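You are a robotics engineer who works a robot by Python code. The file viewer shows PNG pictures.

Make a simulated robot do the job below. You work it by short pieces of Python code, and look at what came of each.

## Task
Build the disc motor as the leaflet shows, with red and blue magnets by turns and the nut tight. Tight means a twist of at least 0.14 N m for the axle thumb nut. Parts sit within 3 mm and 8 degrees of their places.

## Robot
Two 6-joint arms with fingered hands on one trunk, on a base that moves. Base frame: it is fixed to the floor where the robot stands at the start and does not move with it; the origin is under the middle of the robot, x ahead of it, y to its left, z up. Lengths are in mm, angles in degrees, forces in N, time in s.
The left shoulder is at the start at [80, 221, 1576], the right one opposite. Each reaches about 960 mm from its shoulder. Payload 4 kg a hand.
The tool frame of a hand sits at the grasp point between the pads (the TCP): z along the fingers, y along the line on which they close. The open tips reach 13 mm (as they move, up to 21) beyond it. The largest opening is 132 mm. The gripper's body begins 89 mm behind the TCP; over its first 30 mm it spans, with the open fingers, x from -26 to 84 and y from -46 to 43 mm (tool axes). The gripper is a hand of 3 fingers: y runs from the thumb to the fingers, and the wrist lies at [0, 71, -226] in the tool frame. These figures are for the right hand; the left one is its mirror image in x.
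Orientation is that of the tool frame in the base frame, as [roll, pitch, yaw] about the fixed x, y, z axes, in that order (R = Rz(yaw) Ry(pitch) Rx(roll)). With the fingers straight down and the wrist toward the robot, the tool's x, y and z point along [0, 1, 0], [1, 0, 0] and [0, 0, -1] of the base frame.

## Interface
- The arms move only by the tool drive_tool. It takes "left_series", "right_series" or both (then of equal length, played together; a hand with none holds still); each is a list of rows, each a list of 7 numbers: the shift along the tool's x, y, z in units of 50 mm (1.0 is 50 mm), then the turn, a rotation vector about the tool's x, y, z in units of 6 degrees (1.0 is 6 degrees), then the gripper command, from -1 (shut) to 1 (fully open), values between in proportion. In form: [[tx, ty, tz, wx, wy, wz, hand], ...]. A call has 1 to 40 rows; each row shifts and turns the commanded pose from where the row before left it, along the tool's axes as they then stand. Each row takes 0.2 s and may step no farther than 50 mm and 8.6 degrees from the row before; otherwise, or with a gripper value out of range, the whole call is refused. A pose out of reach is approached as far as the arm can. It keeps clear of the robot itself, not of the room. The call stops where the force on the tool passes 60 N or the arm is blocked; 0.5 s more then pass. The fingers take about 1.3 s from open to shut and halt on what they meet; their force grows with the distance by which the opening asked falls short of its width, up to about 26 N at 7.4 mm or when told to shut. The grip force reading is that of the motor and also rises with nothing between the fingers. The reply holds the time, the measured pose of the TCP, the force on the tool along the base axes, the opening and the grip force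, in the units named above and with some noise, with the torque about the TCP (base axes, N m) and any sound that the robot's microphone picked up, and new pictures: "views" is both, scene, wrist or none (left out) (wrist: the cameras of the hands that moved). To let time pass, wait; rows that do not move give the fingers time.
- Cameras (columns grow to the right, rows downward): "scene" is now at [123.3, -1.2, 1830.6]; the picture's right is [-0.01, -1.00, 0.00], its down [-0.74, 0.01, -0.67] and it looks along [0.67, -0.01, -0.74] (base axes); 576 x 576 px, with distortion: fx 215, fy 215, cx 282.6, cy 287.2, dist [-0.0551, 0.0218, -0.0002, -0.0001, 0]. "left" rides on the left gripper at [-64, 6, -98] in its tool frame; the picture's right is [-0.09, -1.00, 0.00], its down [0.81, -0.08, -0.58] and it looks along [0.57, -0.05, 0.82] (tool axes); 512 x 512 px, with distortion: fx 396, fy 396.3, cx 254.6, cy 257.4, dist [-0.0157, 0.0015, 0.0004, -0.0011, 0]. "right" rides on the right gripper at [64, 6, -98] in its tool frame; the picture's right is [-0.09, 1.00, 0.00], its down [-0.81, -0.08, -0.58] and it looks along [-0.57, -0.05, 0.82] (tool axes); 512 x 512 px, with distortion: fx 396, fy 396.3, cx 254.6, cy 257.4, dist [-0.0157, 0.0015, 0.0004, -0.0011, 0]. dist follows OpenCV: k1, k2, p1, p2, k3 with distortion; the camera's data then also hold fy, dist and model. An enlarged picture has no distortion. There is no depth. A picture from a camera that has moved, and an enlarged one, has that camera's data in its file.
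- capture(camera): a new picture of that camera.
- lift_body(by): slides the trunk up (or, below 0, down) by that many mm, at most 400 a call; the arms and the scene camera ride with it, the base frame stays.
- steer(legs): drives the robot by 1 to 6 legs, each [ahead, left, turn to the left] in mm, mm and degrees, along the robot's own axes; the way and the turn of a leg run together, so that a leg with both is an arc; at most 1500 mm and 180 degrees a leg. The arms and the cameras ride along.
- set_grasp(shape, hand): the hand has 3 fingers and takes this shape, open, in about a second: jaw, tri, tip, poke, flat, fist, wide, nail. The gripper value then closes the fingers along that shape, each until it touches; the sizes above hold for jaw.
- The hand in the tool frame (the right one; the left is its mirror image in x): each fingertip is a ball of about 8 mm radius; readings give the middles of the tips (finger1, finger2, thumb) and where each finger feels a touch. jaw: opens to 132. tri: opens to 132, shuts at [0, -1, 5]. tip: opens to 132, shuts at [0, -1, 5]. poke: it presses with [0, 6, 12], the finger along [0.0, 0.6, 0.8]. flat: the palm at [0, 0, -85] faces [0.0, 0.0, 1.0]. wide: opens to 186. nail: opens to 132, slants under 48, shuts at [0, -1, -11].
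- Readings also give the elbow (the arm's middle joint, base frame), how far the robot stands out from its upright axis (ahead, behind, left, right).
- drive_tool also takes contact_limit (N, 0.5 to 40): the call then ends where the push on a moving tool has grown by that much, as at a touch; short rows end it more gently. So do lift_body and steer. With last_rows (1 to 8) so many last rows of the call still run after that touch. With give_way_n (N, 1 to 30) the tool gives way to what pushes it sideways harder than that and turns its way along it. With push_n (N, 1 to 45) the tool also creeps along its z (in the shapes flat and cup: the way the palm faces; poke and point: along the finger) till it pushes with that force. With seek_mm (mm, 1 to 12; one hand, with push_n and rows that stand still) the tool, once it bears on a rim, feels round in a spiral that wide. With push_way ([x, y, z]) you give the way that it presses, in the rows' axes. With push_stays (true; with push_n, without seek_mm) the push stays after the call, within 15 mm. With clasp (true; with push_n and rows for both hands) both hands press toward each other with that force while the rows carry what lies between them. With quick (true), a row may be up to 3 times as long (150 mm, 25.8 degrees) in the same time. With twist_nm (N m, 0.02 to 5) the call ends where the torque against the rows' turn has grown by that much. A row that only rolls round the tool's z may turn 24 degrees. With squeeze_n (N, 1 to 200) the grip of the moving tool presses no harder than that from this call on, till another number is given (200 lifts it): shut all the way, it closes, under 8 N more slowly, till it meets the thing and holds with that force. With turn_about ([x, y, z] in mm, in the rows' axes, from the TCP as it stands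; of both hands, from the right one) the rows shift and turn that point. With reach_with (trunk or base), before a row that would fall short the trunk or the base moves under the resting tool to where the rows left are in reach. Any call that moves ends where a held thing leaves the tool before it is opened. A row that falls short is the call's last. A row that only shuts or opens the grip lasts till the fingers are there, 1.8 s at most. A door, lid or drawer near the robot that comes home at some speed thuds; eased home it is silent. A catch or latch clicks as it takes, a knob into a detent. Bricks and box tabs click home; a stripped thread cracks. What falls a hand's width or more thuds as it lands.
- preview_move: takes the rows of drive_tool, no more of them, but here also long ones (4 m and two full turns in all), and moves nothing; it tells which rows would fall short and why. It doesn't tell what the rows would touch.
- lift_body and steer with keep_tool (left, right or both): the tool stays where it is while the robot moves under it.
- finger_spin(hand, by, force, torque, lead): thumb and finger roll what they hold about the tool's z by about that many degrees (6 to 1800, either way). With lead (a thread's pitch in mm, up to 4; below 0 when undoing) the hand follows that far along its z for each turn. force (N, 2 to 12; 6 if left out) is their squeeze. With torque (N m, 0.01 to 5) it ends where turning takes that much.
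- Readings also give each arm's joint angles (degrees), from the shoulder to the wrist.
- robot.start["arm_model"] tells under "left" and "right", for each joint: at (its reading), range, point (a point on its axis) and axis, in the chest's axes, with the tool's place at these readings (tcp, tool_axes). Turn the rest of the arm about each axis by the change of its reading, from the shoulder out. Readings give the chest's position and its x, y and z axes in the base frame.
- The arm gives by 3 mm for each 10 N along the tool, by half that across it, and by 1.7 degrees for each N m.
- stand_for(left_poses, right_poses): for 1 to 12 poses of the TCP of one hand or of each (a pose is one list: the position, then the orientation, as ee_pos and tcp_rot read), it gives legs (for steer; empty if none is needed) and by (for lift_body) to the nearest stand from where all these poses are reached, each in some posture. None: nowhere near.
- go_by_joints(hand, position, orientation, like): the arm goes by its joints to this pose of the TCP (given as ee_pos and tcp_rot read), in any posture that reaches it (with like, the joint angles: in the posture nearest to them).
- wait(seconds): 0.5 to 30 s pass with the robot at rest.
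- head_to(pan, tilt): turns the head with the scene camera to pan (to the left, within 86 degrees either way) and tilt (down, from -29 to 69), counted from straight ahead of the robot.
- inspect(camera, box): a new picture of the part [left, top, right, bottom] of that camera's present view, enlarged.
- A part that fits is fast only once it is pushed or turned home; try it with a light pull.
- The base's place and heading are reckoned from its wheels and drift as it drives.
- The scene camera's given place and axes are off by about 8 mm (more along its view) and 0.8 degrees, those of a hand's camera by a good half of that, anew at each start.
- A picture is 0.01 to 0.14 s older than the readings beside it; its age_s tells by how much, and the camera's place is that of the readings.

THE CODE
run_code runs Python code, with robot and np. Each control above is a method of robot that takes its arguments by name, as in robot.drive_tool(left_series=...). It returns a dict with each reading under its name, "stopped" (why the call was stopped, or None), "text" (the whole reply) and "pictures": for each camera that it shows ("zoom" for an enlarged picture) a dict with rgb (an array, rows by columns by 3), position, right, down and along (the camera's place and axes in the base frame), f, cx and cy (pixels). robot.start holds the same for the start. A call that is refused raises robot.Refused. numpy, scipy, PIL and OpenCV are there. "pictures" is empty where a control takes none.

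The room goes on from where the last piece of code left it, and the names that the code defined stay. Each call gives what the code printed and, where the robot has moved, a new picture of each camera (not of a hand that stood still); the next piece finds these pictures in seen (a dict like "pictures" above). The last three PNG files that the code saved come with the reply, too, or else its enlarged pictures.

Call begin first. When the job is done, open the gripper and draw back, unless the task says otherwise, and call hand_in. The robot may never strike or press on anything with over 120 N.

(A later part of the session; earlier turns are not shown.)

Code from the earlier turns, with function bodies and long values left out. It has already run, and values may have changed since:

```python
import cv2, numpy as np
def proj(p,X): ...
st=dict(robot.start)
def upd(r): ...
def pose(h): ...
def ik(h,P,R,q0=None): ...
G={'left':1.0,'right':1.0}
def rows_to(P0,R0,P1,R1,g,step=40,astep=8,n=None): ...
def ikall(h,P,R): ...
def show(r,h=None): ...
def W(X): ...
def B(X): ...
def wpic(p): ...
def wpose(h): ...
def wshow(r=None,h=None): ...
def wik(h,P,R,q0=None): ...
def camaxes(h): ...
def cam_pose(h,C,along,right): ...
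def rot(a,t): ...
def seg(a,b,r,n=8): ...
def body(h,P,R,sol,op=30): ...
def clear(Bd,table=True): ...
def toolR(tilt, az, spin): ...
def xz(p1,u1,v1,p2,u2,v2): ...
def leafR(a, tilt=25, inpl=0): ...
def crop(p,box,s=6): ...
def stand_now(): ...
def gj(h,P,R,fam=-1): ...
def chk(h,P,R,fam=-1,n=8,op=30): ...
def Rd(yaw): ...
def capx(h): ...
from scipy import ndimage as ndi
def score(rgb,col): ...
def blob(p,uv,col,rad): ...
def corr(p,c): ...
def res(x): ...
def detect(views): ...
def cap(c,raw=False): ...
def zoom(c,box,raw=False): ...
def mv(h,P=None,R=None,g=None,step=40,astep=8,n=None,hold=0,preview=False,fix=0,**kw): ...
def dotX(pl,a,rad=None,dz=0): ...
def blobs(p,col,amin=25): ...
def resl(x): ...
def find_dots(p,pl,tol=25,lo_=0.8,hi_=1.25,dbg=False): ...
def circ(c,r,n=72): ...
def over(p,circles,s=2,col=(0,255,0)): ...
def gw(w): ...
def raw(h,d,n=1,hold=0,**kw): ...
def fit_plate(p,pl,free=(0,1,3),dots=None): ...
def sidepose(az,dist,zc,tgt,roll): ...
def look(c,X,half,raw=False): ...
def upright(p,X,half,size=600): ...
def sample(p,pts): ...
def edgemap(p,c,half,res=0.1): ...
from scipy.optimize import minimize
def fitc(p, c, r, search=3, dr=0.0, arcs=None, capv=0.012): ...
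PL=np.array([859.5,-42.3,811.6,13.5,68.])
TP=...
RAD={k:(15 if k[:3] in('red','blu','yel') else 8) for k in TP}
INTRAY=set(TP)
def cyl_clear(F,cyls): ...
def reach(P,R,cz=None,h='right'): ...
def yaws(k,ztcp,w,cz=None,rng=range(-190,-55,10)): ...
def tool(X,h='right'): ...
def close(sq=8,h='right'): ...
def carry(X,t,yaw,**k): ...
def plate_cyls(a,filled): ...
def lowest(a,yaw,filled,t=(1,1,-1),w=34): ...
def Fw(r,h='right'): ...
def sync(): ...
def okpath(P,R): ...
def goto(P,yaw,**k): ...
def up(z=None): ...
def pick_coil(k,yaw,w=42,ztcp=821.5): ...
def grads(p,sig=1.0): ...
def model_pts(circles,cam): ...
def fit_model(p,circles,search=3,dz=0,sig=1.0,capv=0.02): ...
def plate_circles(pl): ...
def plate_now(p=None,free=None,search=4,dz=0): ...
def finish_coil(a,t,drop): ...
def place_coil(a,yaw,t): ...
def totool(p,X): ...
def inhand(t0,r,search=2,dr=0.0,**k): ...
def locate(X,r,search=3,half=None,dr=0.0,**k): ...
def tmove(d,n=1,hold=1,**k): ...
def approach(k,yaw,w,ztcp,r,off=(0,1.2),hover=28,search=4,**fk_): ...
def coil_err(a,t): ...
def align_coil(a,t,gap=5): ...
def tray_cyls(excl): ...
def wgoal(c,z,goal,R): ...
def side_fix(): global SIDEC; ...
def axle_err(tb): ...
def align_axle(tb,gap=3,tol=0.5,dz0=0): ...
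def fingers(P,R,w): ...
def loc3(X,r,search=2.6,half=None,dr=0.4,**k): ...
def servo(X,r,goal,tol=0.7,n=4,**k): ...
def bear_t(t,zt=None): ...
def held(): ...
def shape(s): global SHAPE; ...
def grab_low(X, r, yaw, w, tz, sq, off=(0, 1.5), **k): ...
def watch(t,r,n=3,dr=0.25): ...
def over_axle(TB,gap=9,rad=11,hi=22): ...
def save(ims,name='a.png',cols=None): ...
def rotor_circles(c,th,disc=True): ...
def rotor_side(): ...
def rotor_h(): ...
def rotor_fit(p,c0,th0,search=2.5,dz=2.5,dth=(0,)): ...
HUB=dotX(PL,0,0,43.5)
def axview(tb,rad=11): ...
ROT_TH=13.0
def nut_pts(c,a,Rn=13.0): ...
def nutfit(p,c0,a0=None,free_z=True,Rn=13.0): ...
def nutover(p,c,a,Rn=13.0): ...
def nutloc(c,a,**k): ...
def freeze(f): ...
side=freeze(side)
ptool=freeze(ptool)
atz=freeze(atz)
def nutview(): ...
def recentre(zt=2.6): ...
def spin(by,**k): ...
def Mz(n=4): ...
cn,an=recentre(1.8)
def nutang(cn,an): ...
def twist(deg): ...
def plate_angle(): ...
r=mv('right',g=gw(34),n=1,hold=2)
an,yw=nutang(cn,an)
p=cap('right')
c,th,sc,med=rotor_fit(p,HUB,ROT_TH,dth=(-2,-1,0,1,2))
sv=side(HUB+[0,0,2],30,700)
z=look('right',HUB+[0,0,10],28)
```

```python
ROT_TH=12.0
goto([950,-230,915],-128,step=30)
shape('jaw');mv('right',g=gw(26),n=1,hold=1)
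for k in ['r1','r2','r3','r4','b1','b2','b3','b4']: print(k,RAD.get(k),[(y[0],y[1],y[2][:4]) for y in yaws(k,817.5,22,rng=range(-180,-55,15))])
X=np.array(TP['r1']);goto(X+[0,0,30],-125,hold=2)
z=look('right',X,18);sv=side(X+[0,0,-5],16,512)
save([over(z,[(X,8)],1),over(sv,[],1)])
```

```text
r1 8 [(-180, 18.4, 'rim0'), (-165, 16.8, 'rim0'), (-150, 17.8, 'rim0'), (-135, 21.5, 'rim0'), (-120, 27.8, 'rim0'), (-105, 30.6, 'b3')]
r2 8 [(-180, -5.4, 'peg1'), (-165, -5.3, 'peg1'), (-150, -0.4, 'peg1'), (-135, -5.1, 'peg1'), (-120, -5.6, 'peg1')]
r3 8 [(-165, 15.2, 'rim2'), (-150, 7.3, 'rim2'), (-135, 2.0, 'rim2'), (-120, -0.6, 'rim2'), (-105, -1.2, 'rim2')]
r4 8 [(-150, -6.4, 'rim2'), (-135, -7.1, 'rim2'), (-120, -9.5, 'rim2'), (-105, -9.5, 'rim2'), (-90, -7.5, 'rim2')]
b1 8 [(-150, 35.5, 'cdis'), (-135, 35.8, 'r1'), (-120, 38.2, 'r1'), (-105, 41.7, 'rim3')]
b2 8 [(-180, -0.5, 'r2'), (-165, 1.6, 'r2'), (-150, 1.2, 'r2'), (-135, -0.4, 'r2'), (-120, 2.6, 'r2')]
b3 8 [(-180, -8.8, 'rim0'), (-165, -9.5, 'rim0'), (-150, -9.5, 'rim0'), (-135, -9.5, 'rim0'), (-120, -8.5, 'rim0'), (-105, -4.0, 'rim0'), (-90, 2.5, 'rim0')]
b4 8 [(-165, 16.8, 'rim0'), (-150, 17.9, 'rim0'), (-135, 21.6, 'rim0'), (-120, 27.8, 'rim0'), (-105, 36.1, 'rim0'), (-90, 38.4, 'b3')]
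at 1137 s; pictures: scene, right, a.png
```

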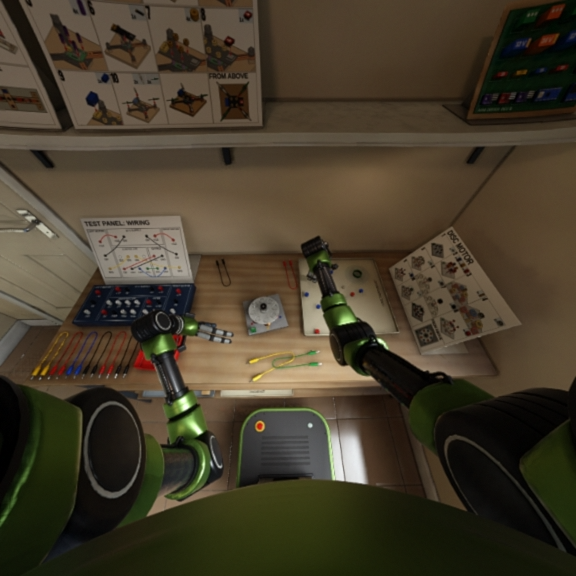

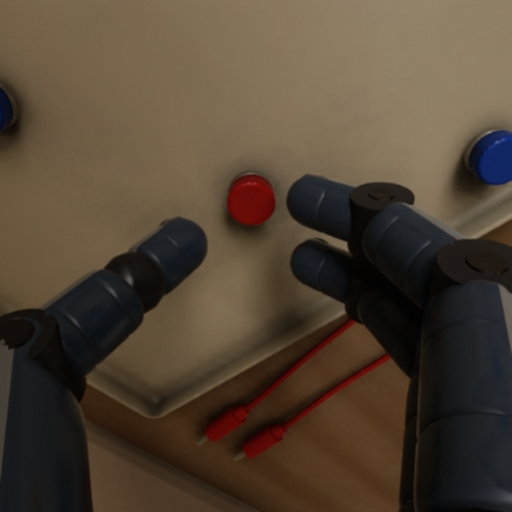

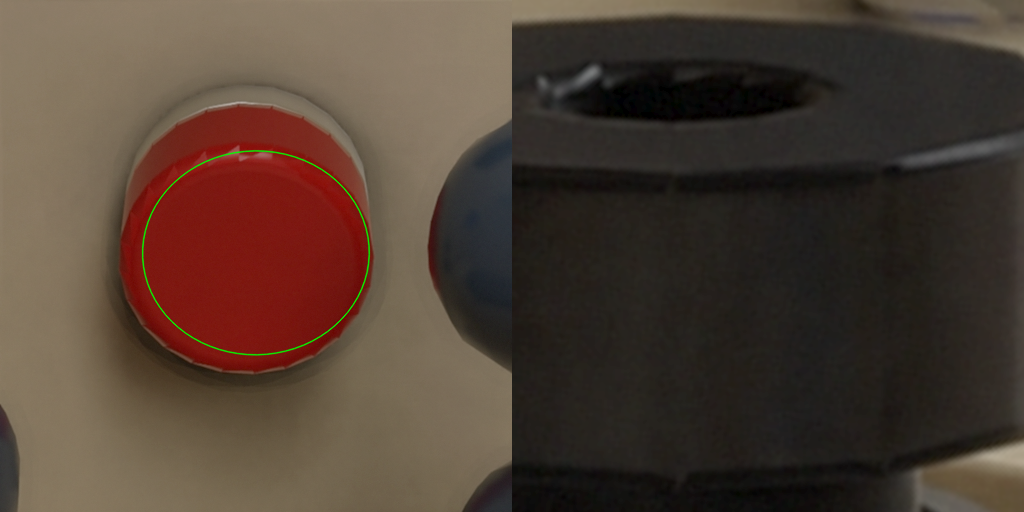

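```python
def mag_pts(c,Rg=9.0,H=7.3):
    t=np.linspace(0,2*np.pi,48,endpoint=False);u=np.c_[np.cos(t),np.sin(t),0*t]
    return np.vstack([c+(Rg-0.8)*u,c+Rg*u-[0,0,0.8],c+Rg*u-[0,0,H]])
def chroma(p,col):
    im=cv2.GaussianBlur(p['rgb'].astype(np.float32),(0,0),1.0)+4
    return (im[...,0]-im[...,1])/(im[...,0]+im[...,1]) if col=='r' else (im[...,2]-im[...,0])/(im[...,2]+im[...,0])
def magfit(p,c0,col,Rg=9.0,H=7.3,search=4,free_z=True):
    g=chroma(p,col);c0=np.array(c0,float);lo,hi=((0.15,0.55) if col=='r' else (0.25,0.6) if MAGHI else (-0.1,0.5));g=np.clip((g-lo)/(hi-lo),0,1)
    def sc(x,off):
        c=c0+[x[0],x[1],x[2] if free_z else 0];h=cv2.convexHull(proj(p,mag_pts(c,Rg,H)).astype(np.float32))[:,0]
        b=np.roll(h,-1,0);L=np.linalg.norm(b-h,axis=1)+1e-9;t=(b-h)/L[:,None];n=np.c_[t[:,1],-t[:,0]];n*=np.sign(((h-h.mean(0))*n).sum(1))[:,None]
        Q=(h+b)/2;v=0
        for f in(0.35,0.7,1.0):
            v=v+ndi.map_coordinates(g,(Q-f*off*n)[:,::-1].T,order=1)-ndi.map_coordinates(g,(Q+f*off*n)[:,::-1].T,order=1)
        return float((v/3*L).sum()/L.sum())
    best=max((sc([a,b,0],14),a,b) for a in np.arange(-search,search+.1,1) for b in np.arange(-search,search+.1,1));x=np.r_[best[1:],0.]
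    for off,sz in((12,0.6),(6,0.3),(3.5,0.2)):
        x=minimize(lambda x:-sc(x,off),x,method='Nelder-Mead',options=dict(initial_simplex=x+np.r_[np.zeros((1,3)),np.diag([sz,sz,sz*2])],xatol=0.01,fatol=1e-5)).x
    return c0+[x[0],x[1],x[2] if free_z else 0],sc(x,4)
MAGHI=False
def magover(p,c,Rg=9.0,H=7.3):
    im=over(p,[],1);h=cv2.convexHull(proj(p,mag_pts(c,Rg,H)).astype(np.float32))[:,0]
    cv2.polylines(im,[np.round(h*16).astype(np.int32)],True,(0,255,0),1,cv2.LINE_AA,4);return im
zA=z
for H in(6.5,7,7.5,8,8.5):
    c,sc=magfit(zA,X,'r',H=H);print(H,c,round(sc,3),totool(zA,c))
c,sc=magfit(zA,X,'r');t=totool(zA,c)
mv('right',g=gw(24),n=1)
tmove([t[0],t[1]-2,t[2]-9],n=4,hold=3)
zB=look('right',c,18)
for H in(6.5,7,7.5,8,8.5):
    cB,sc=magfit(zB,c,'r',H=H);print(H,cB,round(sc,3),totool(zB,cB))
cB,sc=magfit(zB,c,'r')
save([magover(zA,c),magover(zB,cB)])
```

```text
6.5 [1026.8 -269.7  814.1] 0.725 [ 0.2 -0.3 29. ]
7 [1027.1 -269.3  813.4] 0.769 [-0.3 -0.3 29.8]
7.5 [1027.4 -268.9  812.6] 0.784 [-0.8 -0.4 30.6]
8 [1027.8 -268.5  811.8] 0.773 [-1.3 -0.4 31.4]
8.5 [1028.1 -268.1  810.9] 0.733 [-1.8 -0.4 32.3]
6.5 [1027.1 -269.3  814.3] 0.664 [0.2 2.7 8.6]
7 [1027.6 -268.7  813.3] 0.708 [-0.6  2.6  9.6]
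7.5 [1028.  -268.1  812.3] 0.739 [-1.3  2.6 10.6]
8 [1028.4 -267.6  811.4] 0.746 [-2.   2.5 11.5]
8.5 [1028.8 -267.1  810.5] 0.731 [-2.6  2.5 12.4]
at 1139 s; pictures: scene, right, a.png
```

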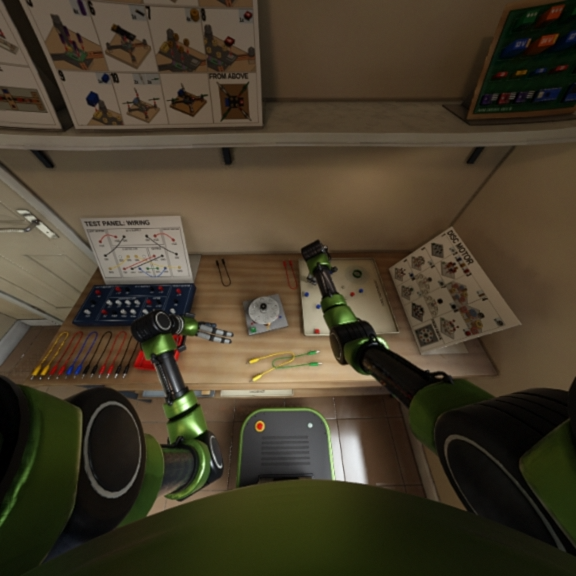

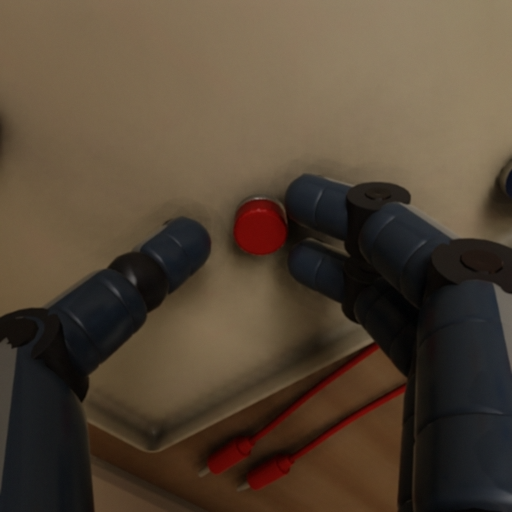

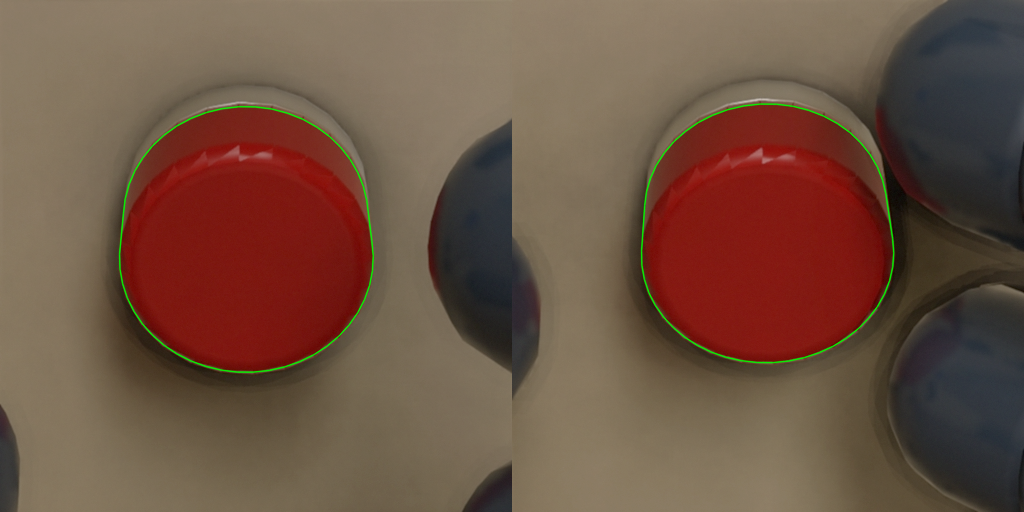

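```python
def magloc(c,col,zt=None,H=7.5,search=3):
    z=look('right',c,18);c,sc=magfit(z,c,col,H=H,search=search);t=totool(z,c);tf=t.copy()
    if zt is not None:
        t=atz(t,zt);P,R=ptool(z);c=P+R@t
    print('  mag',c,round(sc,2),'t',t,'free z',round(tf[2],1));return c,t,z,sc
c,t,z,sc=magloc(cB,'r')
tmove([t[0],t[1]-2,t[2]-8],hold=2)
r_=tmove([0,0,6],n=8,hold=0,contact_limit=2.0);print('floor',r_['stopped'],Fw(r_))
c,t,z,sc=magloc(c,'r');print(Fw(sync()))
tmove([0,0,-0.4],hold=2);c,t,z,sc=magloc(c,'r');print(Fw(sync()))
save([magover(z,c,H=7.5)])
```

```text
mag [1028.  -268.1  812.2] 0.74 t [-1.3  2.6 10.6] free z 10.6
floor stopped in row 5 (right hand): the force on the tool changed by as much as was asked; the commanded pose now lies on the row's line, as far along as the tool got [0.5 0.7 0.5]
  mag [1027.  -269.3  812.8] 0.76 t [0.2 1.6 5.5] free z 5.5
[-0.4 -0.2 -0.1]
  mag [1027.  -269.3  812.7] 0.78 t [-0.2  1.6  5.5] free z 5.5
[-0.1 -0.1  0.2]
at 1143 s; pictures: scene, right, a.png
```

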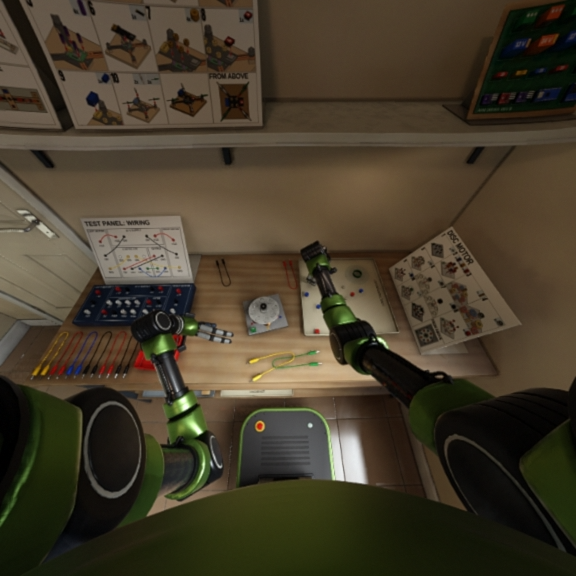

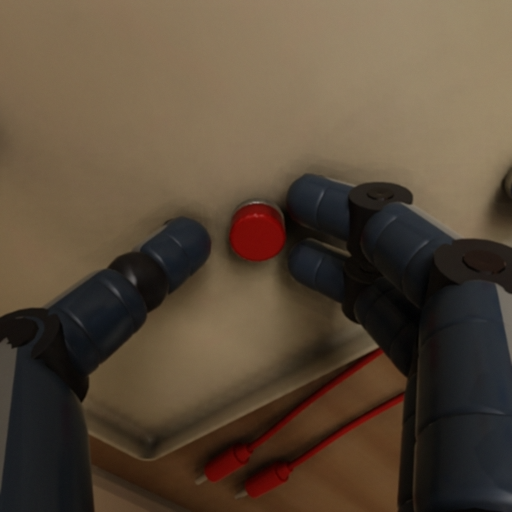

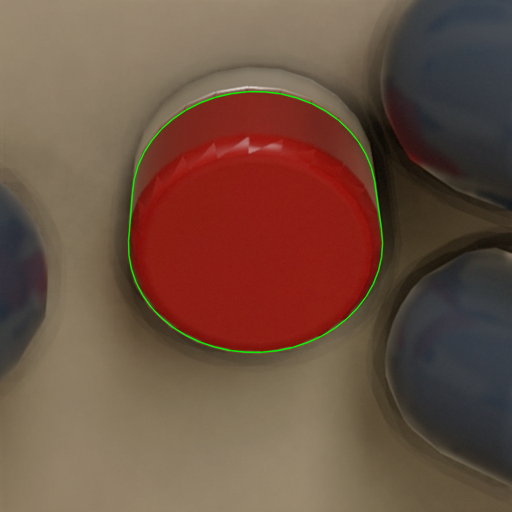

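```python
G['right']=-1
r=upd(robot.drive_tool(right_series=[[0,0,0,0,0,0,-1]]*2,squeeze_n=3,push_n=1.5));print(r['stopped'],r['right_grip_width'],r['right_finger_force'],r.get('right_touch'),r['right_fingertips'],Fw(r))
c,t,z,sc=magloc(c,'r');im1=magover(z,c,H=7.5)
raw('right',[0,0,6],n=3,hold=1)
for i in range(3):
    r=upd(robot.wait(seconds=1.5));p=cap('right');P,R=ptool(p);c,t,z,sc=magloc(P+R@t,'r');print(r['right_grip_width'],r['right_finger_force'],r.get('right_touch'))
save([im1,magover(z,c,H=7.5)])
```

```text
None 9.3 3.0 [[8.1, 6.9, 5.6], [-6.3, 7.7, 4.1], [0.1, -7.8, 4.0]] [[12.2, 13.1, 4.4], [-11.8, 12.7, 5.7], [-0.5, -13.3, 3.8]] [-0.7  0.2  0.7]
  mag [1028.4 -269.   813. ] 0.5 t [-0.6  0.8  6. ] free z 6.0
  mag [1028.4 -269.1  816.5] 0.52 t [-0.7  0.6  6.1] free z 6.1
9.8 3.1 [[7.4, 7.5, 6.0], [-7.4, 7.2, 6.1], [-0.4, -6.8, 3.4]]
  mag [1028.4 -269.2  816.9] 0.48 t [-0.5  0.5  5.7] free z 5.7
10.0 2.8 [[6.8, 7.1, 5.0], [-7.3, 6.6, 4.9], [0.1, -6.4, 4.1]]
  mag [1028.3 -269.2  817. ] 0.49 t [-0.5  0.5  5.6] free z 5.6
10.1 3.1 [[7.2, 8.0, 4.4], [-7.7, 7.2, 5.7], [0.3, -6.9, 3.5]]
at 1150 s; pictures: scene, right, a.png
```

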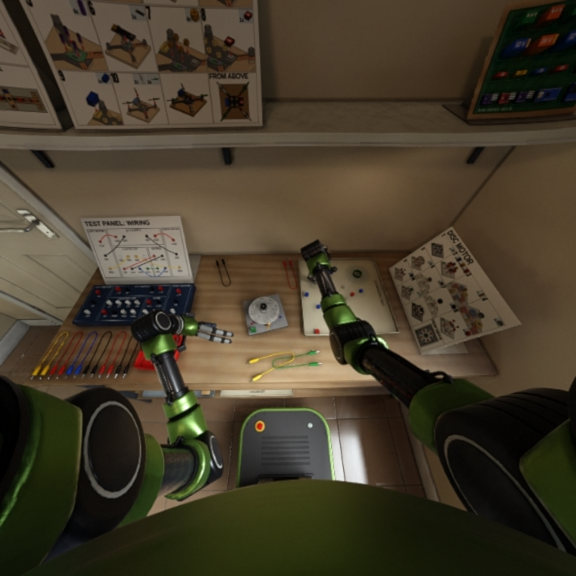

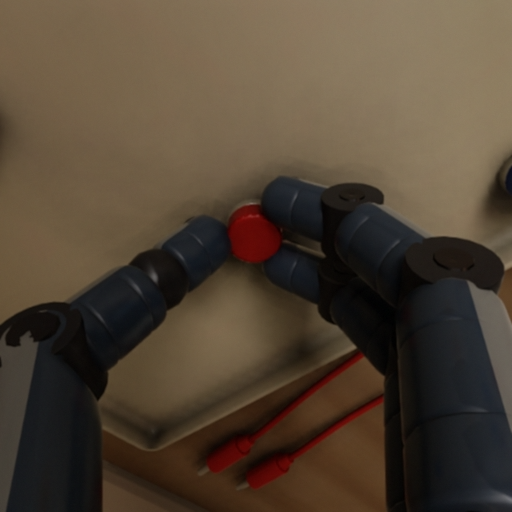

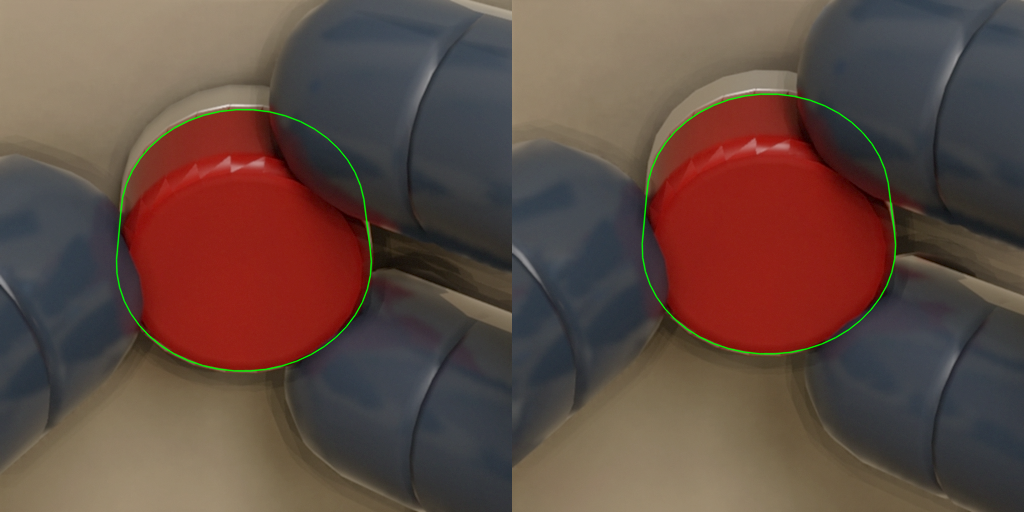

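```python
INTRAY.discard('r1');TM=atz(t,5.0);print(TM)
for k in RAD:
    if k[0] in 'rb' and len(k)==2: RAD[k]=9
raw('right',[0,0,40],n=4)
HUB=np.array([859.6,-42.3,854.6])
def pocket(i,c=None,th=None):
    c=HUB if c is None else c;a=np.radians((ROT_TH if th is None else th)+45*i);return c+[45*np.cos(a),45*np.sin(a),-11]
def place_clear(i,yaw,filled,w=16,lift=1.5):
    C=pocket(i);P=C+[0,0,-4+16.3+lift];cy={'hub':(*HUB[:2],HUB[2]+1,17),'nut':(*HUB[:2],HUB[2]+19,13)}
    for j in range(8):
        if j!=i: cy['p%d'%j]=(*pocket(j)[:2],C[2],12)
        if j in filled and j!=i: cy['m%d'%j]=(*pocket(j)[:2],C[2]+8,9)
    return cyl_clear(fingers(P,Rd(yaw),w),cy),P
for i in range(8):
    o=[]
    for yaw in range(-170,-50,10):
        cl,P=place_clear(i,yaw,[] if i%2==0 else [0,2,4,6]);q=reach(P,Rd(yaw));q2=reach(P+[0,0,50],Rd(yaw))
        if q is None or q2 is None or q[6]>0: continue
        o.append((yaw,cl[0],cl[1]))
    print(i,round(ROT_TH+45*i),o)
```

```text
[-0.1  0.6  5. ]
0 12 [(-160, 1.0, 'p1'), (-150, 2.8, 'p1'), (-140, 1.2, 'hub'), (-130, -2.5, 'hub'), (-120, -5.7, 'hub'), (-110, -11.0, 'nut'), (-100, -11.0, 'nut'), (-90, -11.0, 'nut'), (-80, -10.9, 'nut'), (-70, -11.0, 'nut')]
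1 57 [(-160, -0.7, 'm2'), (-150, -3.2, 'm2'), (-140, -5.1, 'm2'), (-130, -5.6, 'm2'), (-120, -4.8, 'm2'), (-110, -3.0, 'm2'), (-100, -0.7, 'm2'), (-90, -3.2, 'm2'), (-80, -4.9, 'm2'), (-70, -8.9, 'nut')]
2 102 [(-150, -5.1, 'nut'), (-140, -0.7, 'nut'), (-130, 4.0, 'p1'), (-120, 1.8, 'p3'), (-110, 0.4, 'p3'), (-100, -0.2, 'p3'), (-90, -0.4, 'p3'), (-80, -0.0, 'p3'), (-70, 1.0, 'p3')]
3 147 [(-140, -5.5, 'nut'), (-130, -8.3, 'nut'), (-120, -8.9, 'nut'), (-110, -6.8, 'nut'), (-100, -3.0, 'nut'), (-90, 1.7, 'nut'), (-80, 1.5, 'm2'), (-70, -0.7, 'm4')]
4 192 [(-140, 0.1, 'p3'), (-130, 1.2, 'p3'), (-120, 3.1, 'p3'), (-110, 1.2, 'nut'), (-100, -3.5, 'nut'), (-90, -7.1, 'nut'), (-80, -8.9, 'nut'), (-70, -8.1, 'nut')]
5 237 [(-150, -1.9, 'm4'), (-140, -2.2, 'm4'), (-130, -4.0, 'm4'), (-120, -5.4, 'm4'), (-110, -5.4, 'm4'), (-100, -4.1, 'm4'), (-90, -1.7, 'm4'), (-80, 0.7, 'm6'), (-70, 3.0, 'm6')]
6 282 [(-150, -11.0, 'nut'), (-140, -11.0, 'nut'), (-130, -8.2, 'nut'), (-120, -3.9, 'hub'), (-110, -0.1, 'hub'), (-100, 3.2, 'hub'), (-90, 1.6, 'p5'), (-80, 0.3, 'p5')]
7 327 [(-160, -8.9, 'nut'), (-150, -11.0, 'nut'), (-140, -11.0, 'nut'), (-130, -11.0, 'nut'), (-120, -11.0, 'nut'), (-110, -11.0, 'nut'), (-100, -11.0, 'nut'), (-90, -11.0, 'nut'), (-80, -5.4, 'hub'), (-70, -3.8, 'm6')]
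at 1151 s; pictures: scene, right
```

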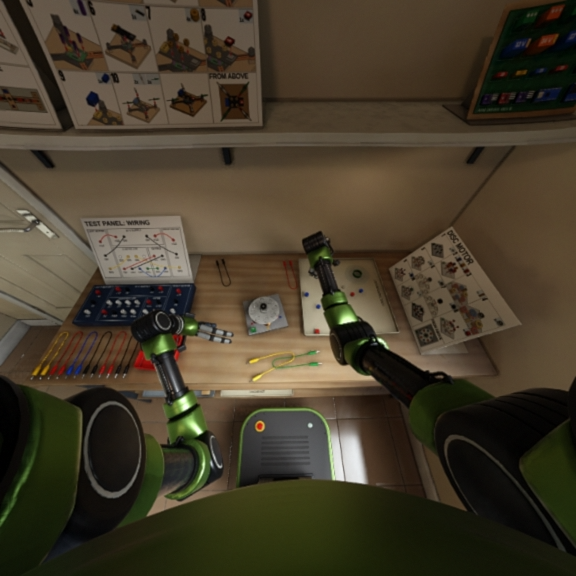

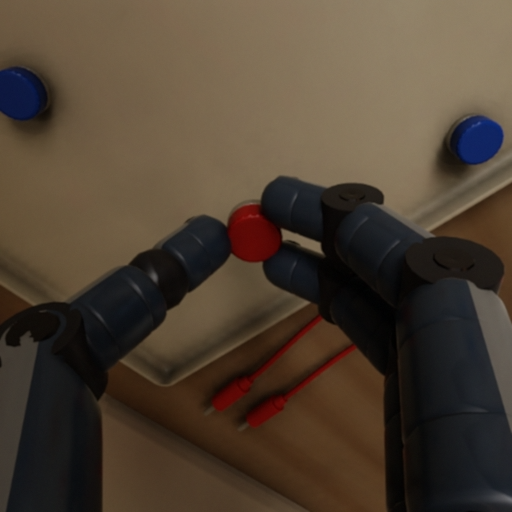

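```python
def pock_circles(c,th,skip=()):
    o=[]
    for j in range(8):
        X=pocket(j,c,th);o+=[(X,12)] if j in skip else [(X,12),(X,9.35)]
    return o
def rfit(p,skip=(),c0=None,th0=None,dth=(-1.5,-0.75,0,0.75,1.5)):
    c0=HUB if c0 is None else c0;th0=ROT_TH if th0 is None else th0;res=[]
    for dt in dth:
        d,sc,med=fit_model(p,pock_circles(c0,th0+dt,skip)+[(c0-[0,0,15],62,'far'),(c0-[0,0,15],62,'near')],2.5,2.0,capv=0.012);res.append((sc,dt,d))
    s=np.array([x[0] for x in res]);i=int(s.argmax());dt=res[i][1];d=res[i][2]
    if 0<i<len(s)-1:
        f=0.5*(s[i-1]-s[i+1])/(s[i-1]-2*s[i]+s[i+1]);dt+=f*(dth[1]-dth[0]);j=i+(1 if f>0 else -1);d=d+abs(f)*(res[j][2]-d)
    return c0+d,th0+dt,s[i]
FILLED=[]
def pockerr(i):
    p=cap('right');c,th,sc=rfit(p,FILLED);t=totool(p,pocket(i,c,th));print('  rotor',c,round(th,1),round(sc,2),'pocket in tool',t,'err',(t-TM)[:2]);return t,c,th,sc
def magview(i,c=None,th=None):
    C=pocket(i,c,th);z=look('right',C+[0,0,6],26);P,R=ptool(z);sv=side(C+[0,0,5],24,600)
    save([over(sv,[],1),over(z,[(C,12),(C,9.35),(P+R@(TM+[0,0,11.5]),9,(255,255,0))],1)])
i=2;R=Rd(-128);C=pocket(i)
goto([930,-200,905],-128,step=20);goto(C+[0,0,62]-R@[0,0,0],-128,step=20)
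mv('right',C+[0,0,8]-R@(TM+[0,0,11.5]),R,step=8,hold=3);print(st['right_grip_width'])
t,c,th,sc=pockerr(i);magview(i,c,th)
```

```text
10.4
  rotor [860.6 -41.9 854.4] 12.4 0.68 pocket in tool [ 1.5 -0.9 24.6] err [ 1.7 -1.5]
at 1158 s; pictures: scene, right, a.png
```

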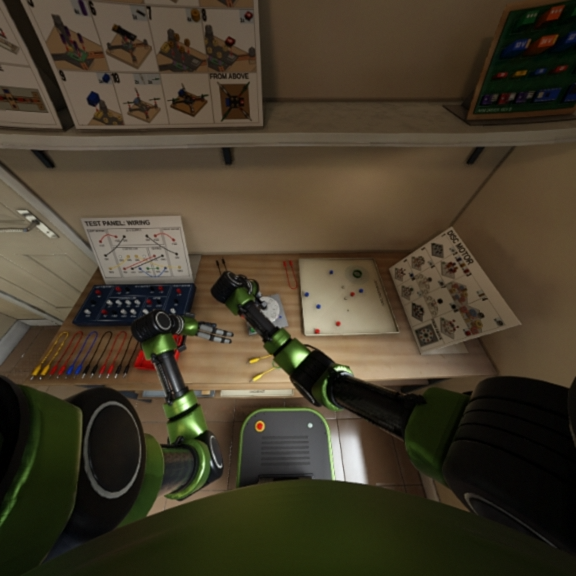

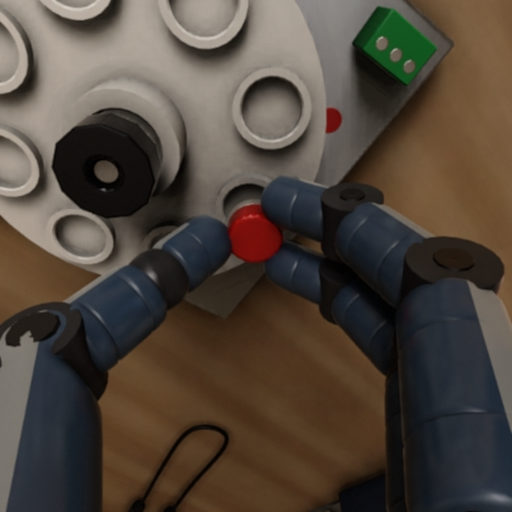

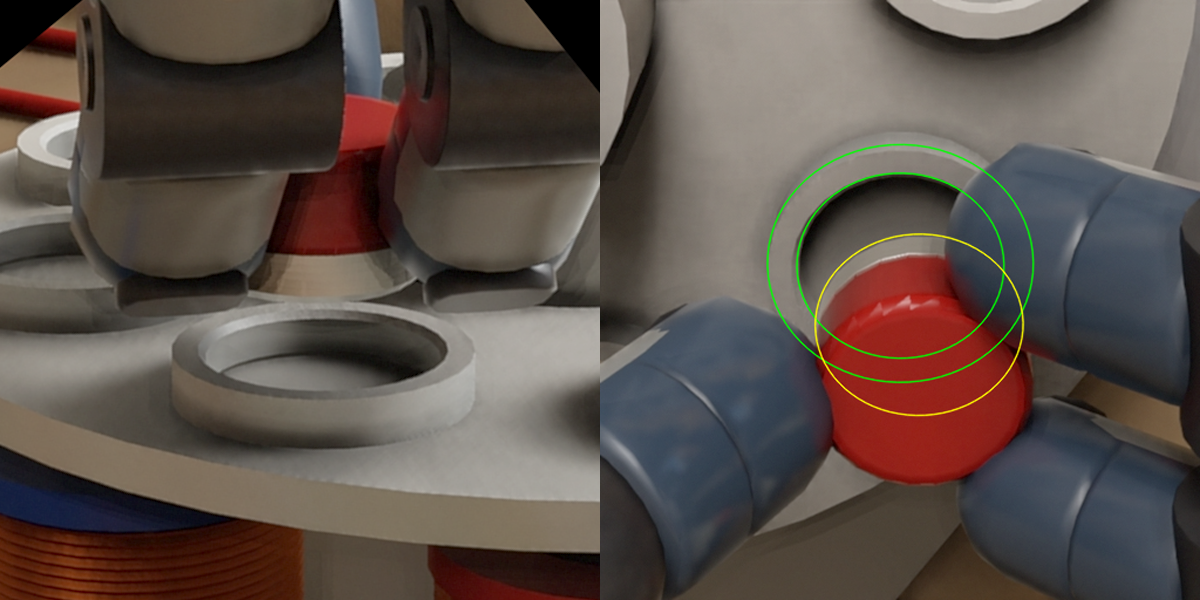

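```python
tmove([0.8,-1.5,4.5],n=2,hold=4)
t,c,th,sc=pockerr(i)
C=pocket(i,c,th);z=look('right',C+[0,0,6],22);P,R=ptool(z);sv=side(C+[0,0,4],17,800)
print('side right in tool',R.T@sv['right'],'along',R.T@sv['along'])
save([over(sv,[],1),over(z,[(C,12),(C,9.35),(P+R@(TM+[0,0,11.5]),9,(255,255,0))],1)])
```

```text
rotor [859.1 -42.7 854. ] 12.2 0.68 pocket in tool [ 0.1  0.2 21. ] err [ 0.2 -0.4]
side right in tool [1.  0.2 0. ] along [ 0.2 -0.9  0.3]
at 1159 s; pictures: scene, right, a.png
```

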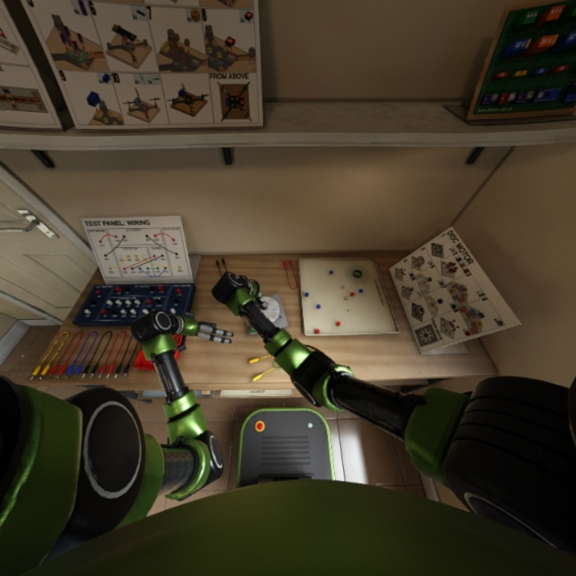

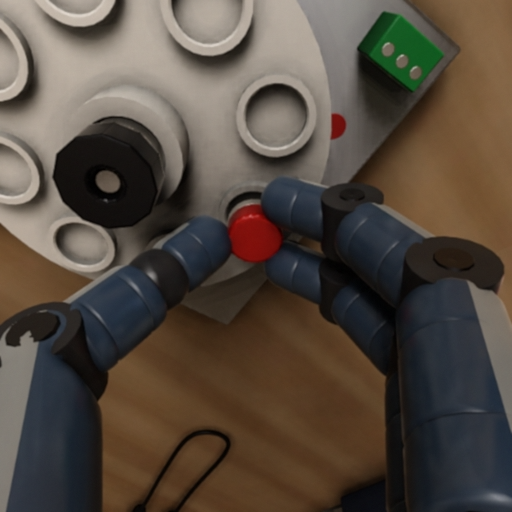

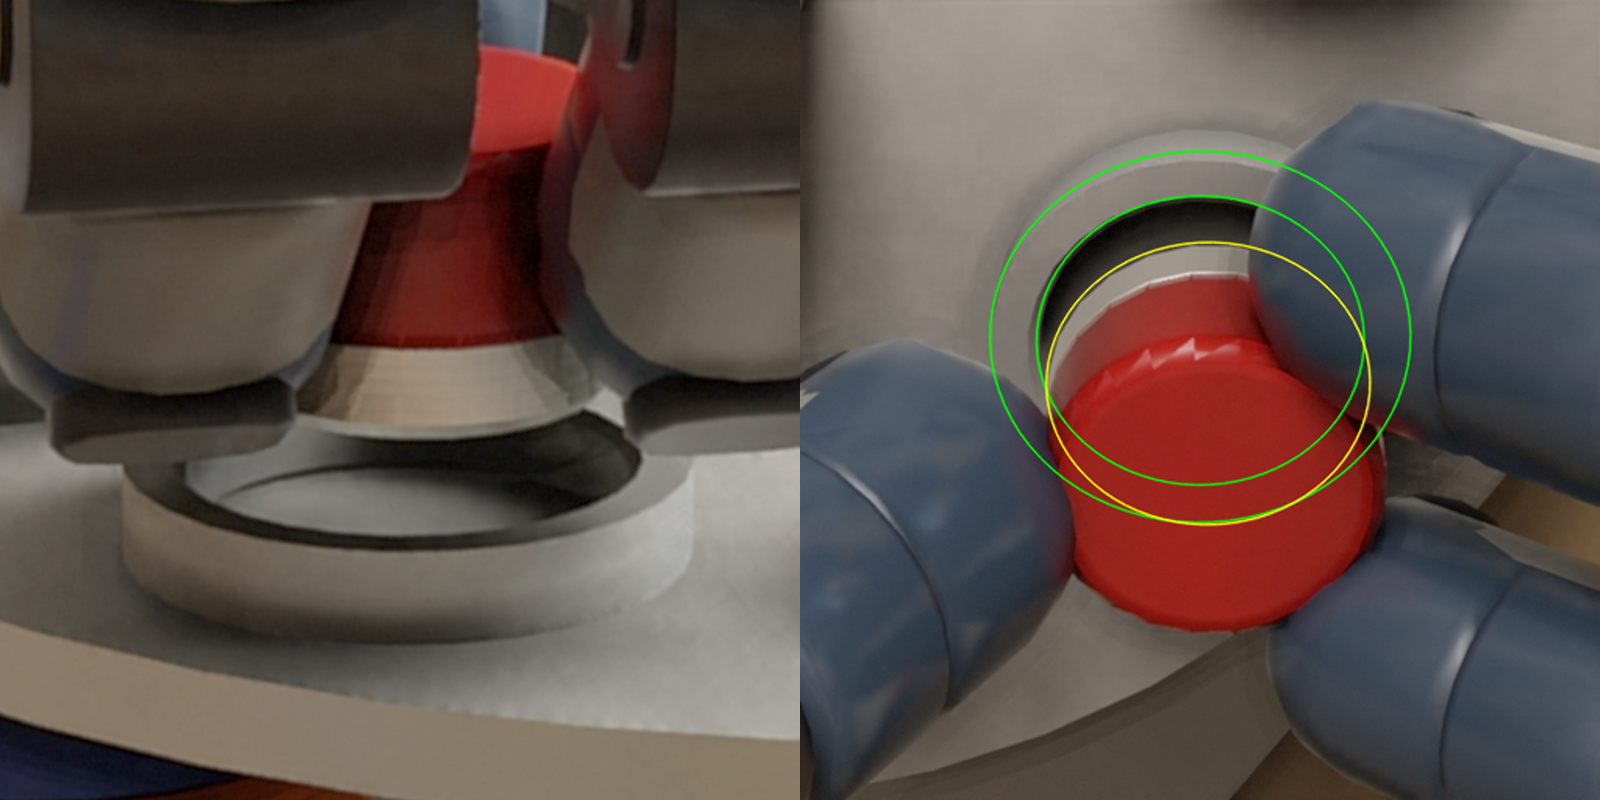

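```python
def pock_circles(c,th,skip=(),Rp=45.0):
    o=[]
    for j in range(8):
        a=np.radians(th+45*j);X=c+[Rp*np.cos(a),Rp*np.sin(a),-11]
        o+=[(X,12),(X-[0,0,4],12,'near')]+([] if j in skip else [(X,10.2),(X-[0,0,0.8],9.4),(X-[0,0,4],9.4,'far')])
    return o
t,c,th,sc=pockerr(i)
p=cap('right');zz=zoom('right',[0,0,340,340])
for Rp in(44,44.5,45,45.5,46):
    d,s_,m_=fit_model(zz,pock_circles(c,th,(),Rp),1.5,2,capv=0.012);print(Rp,c+d,round(s_,3))
save([over(zz,[x[:2] for x in pock_circles(c,th) if len(x)==2 and x[1]!=10.2]+[(c-[0,0,15],62),(c,17)],3)])
```

```text
  rotor [859.3 -42.8 854.6] 12.2 0.6 pocket in tool [ 0.1 -0.  20.4] err [ 0.2 -0.6]
44 [857.8 -43.1 857.6] 0.52
44.5 [858.6 -42.8 856.2] 0.567
45 [859.2 -42.7 854.7] 0.611
45.5 [859.8 -42.6 853.3] 0.622
46 [860.4 -42.5 851.9] 0.606
at 1159 s; pictures: a.png
```

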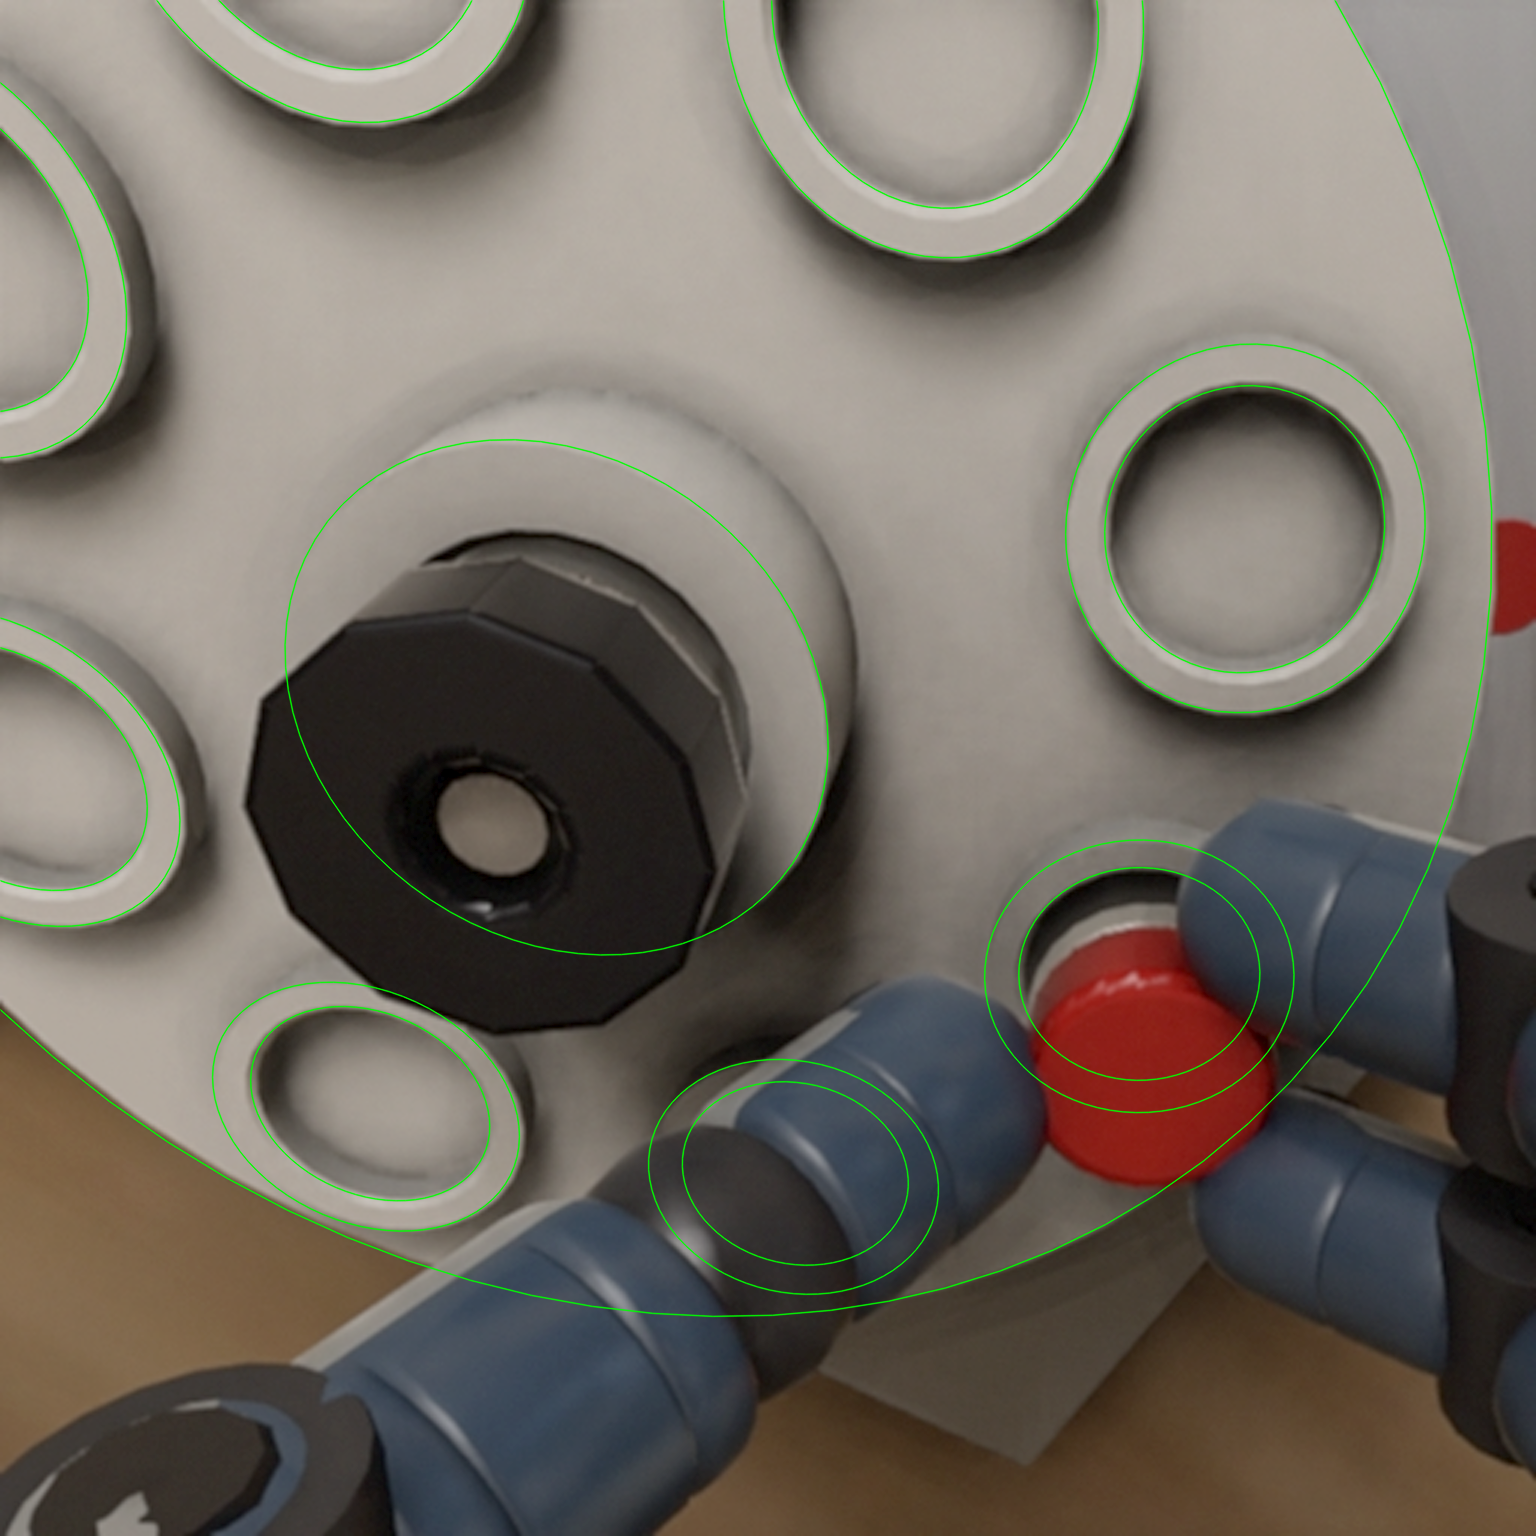

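```python
tmove([-0.3,-0.6,1.0],hold=2);z0=wpose('right')[0][2]
r=tmove([0,0,7],n=10,hold=1,contact_limit=1.8);print(r['stopped'],z0-wpose('right')[0][2],Fw(r),r.get('sound'),r['right_grip_width'],r.get('right_touch'))
t,c,th,sc=pockerr(i)
C=pocket(i,c,th);z=look('right',C+[0,0,6],22);P,R=ptool(z);sv=side(C+[0,0,4],17,800)
save([over(sv,[],1),over(z,[(C,12),(C,9.35),(P+R@(TM+[0,0,11.5]),9,(255,255,0))],1)])
```

```text
stopped in row 10 (right hand): the force on the tool changed by as much as was asked; the commanded pose now lies on the row's line, as far along as the tool got 5.2000000000000455 [-0.1  0.2  1.6] None 8.7 [[7.3, 8.2, 5.6], [-6.9, 9.4, 9.1], [-0.4, -7.1, 4.1]]
  rotor [860.4 -42.  855.9] 12.1 0.55 pocket in tool [ 0.   0.3 12.4] err [ 0.1 -0.3]
at 1162 s; pictures: scene, right, a.png
```

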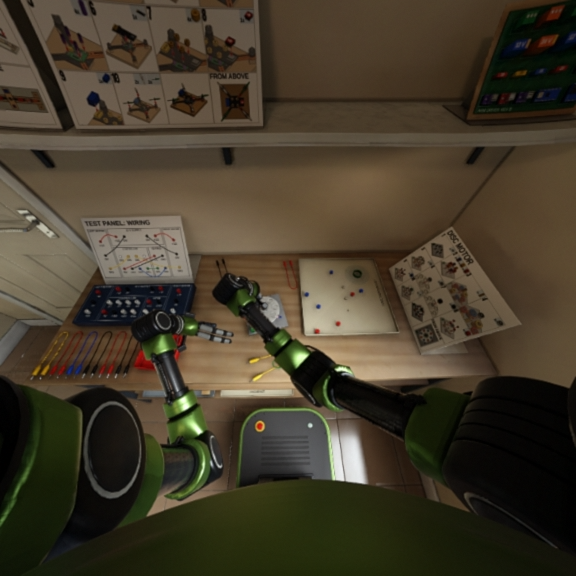

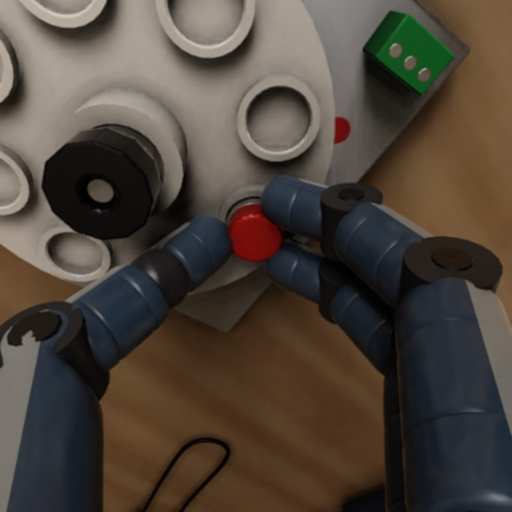

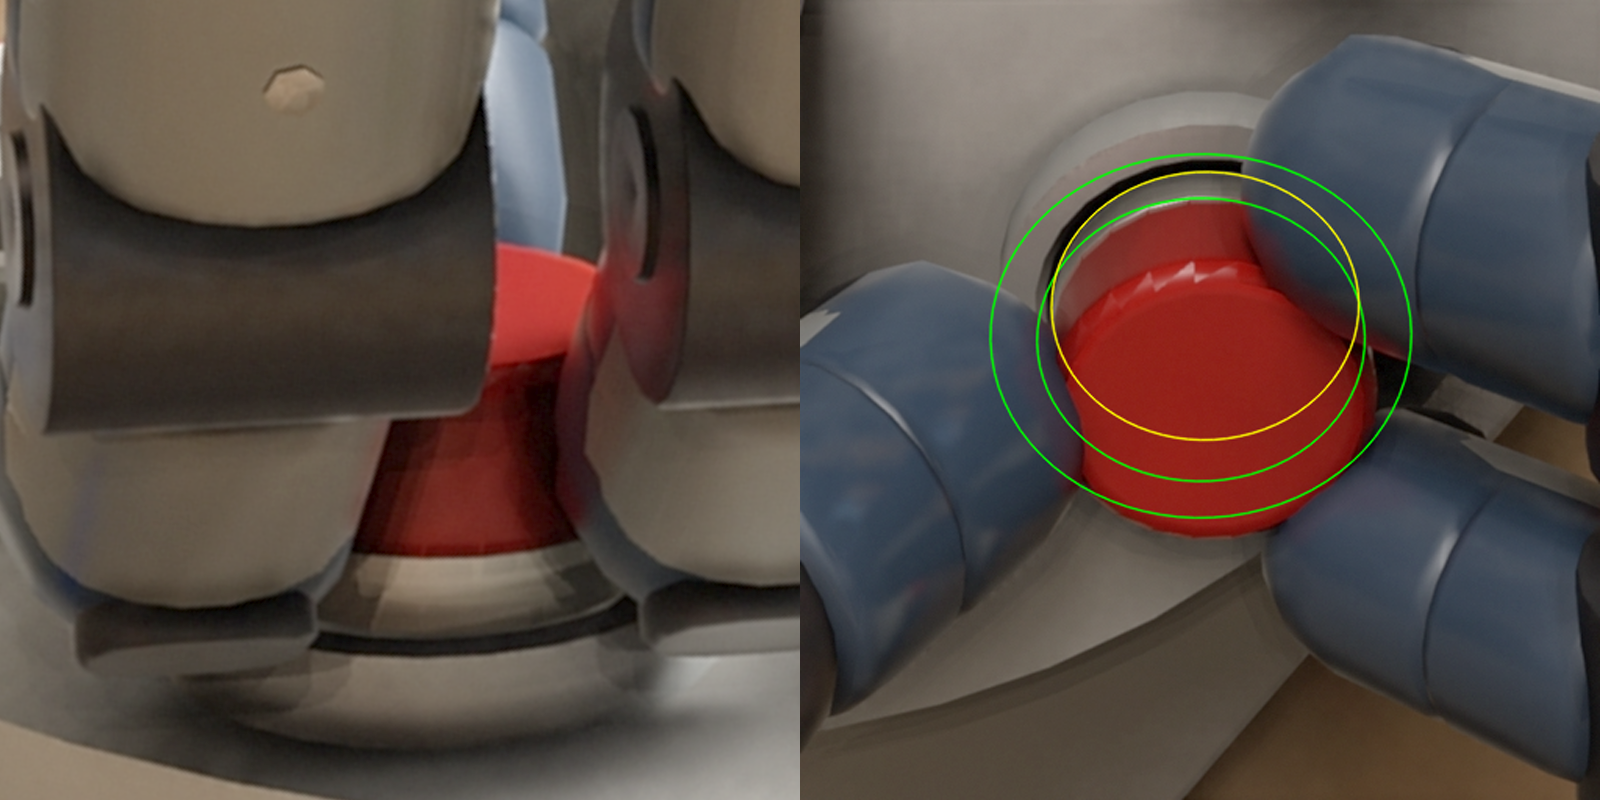

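```python
sv0=side(HUB-[0,0,12],70,800)
r=mv('right',g=gw(17),n=1,hold=2);print(r['right_grip_width'],r.get('sound'),r.get('right_touch'),Fw(r))
tmove([0,0,-12],n=3,hold=1)
sv1=side(HUB-[0,0,12],70,800)
t,c,th,sc=pockerr(i)
C=pocket(i,c,th);z=look('right',C+[0,0,6],22);sv=side(C+[0,0,4],17,800)
save([over(sv0,[],1),over(sv1,[],1),over(sv,[],1),over(z,[(C,12),(C,9.35)],1)],cols=2)
```

```text
16.2 None None [-0.1  0.1  0.4]
  rotor [859.7 -42.7 854.5] 12.4 0.63 pocket in tool [ 0.9 -0.2 24.1] err [ 1.1 -0.7]
at 1165 s; pictures: scene, right, a.png
```

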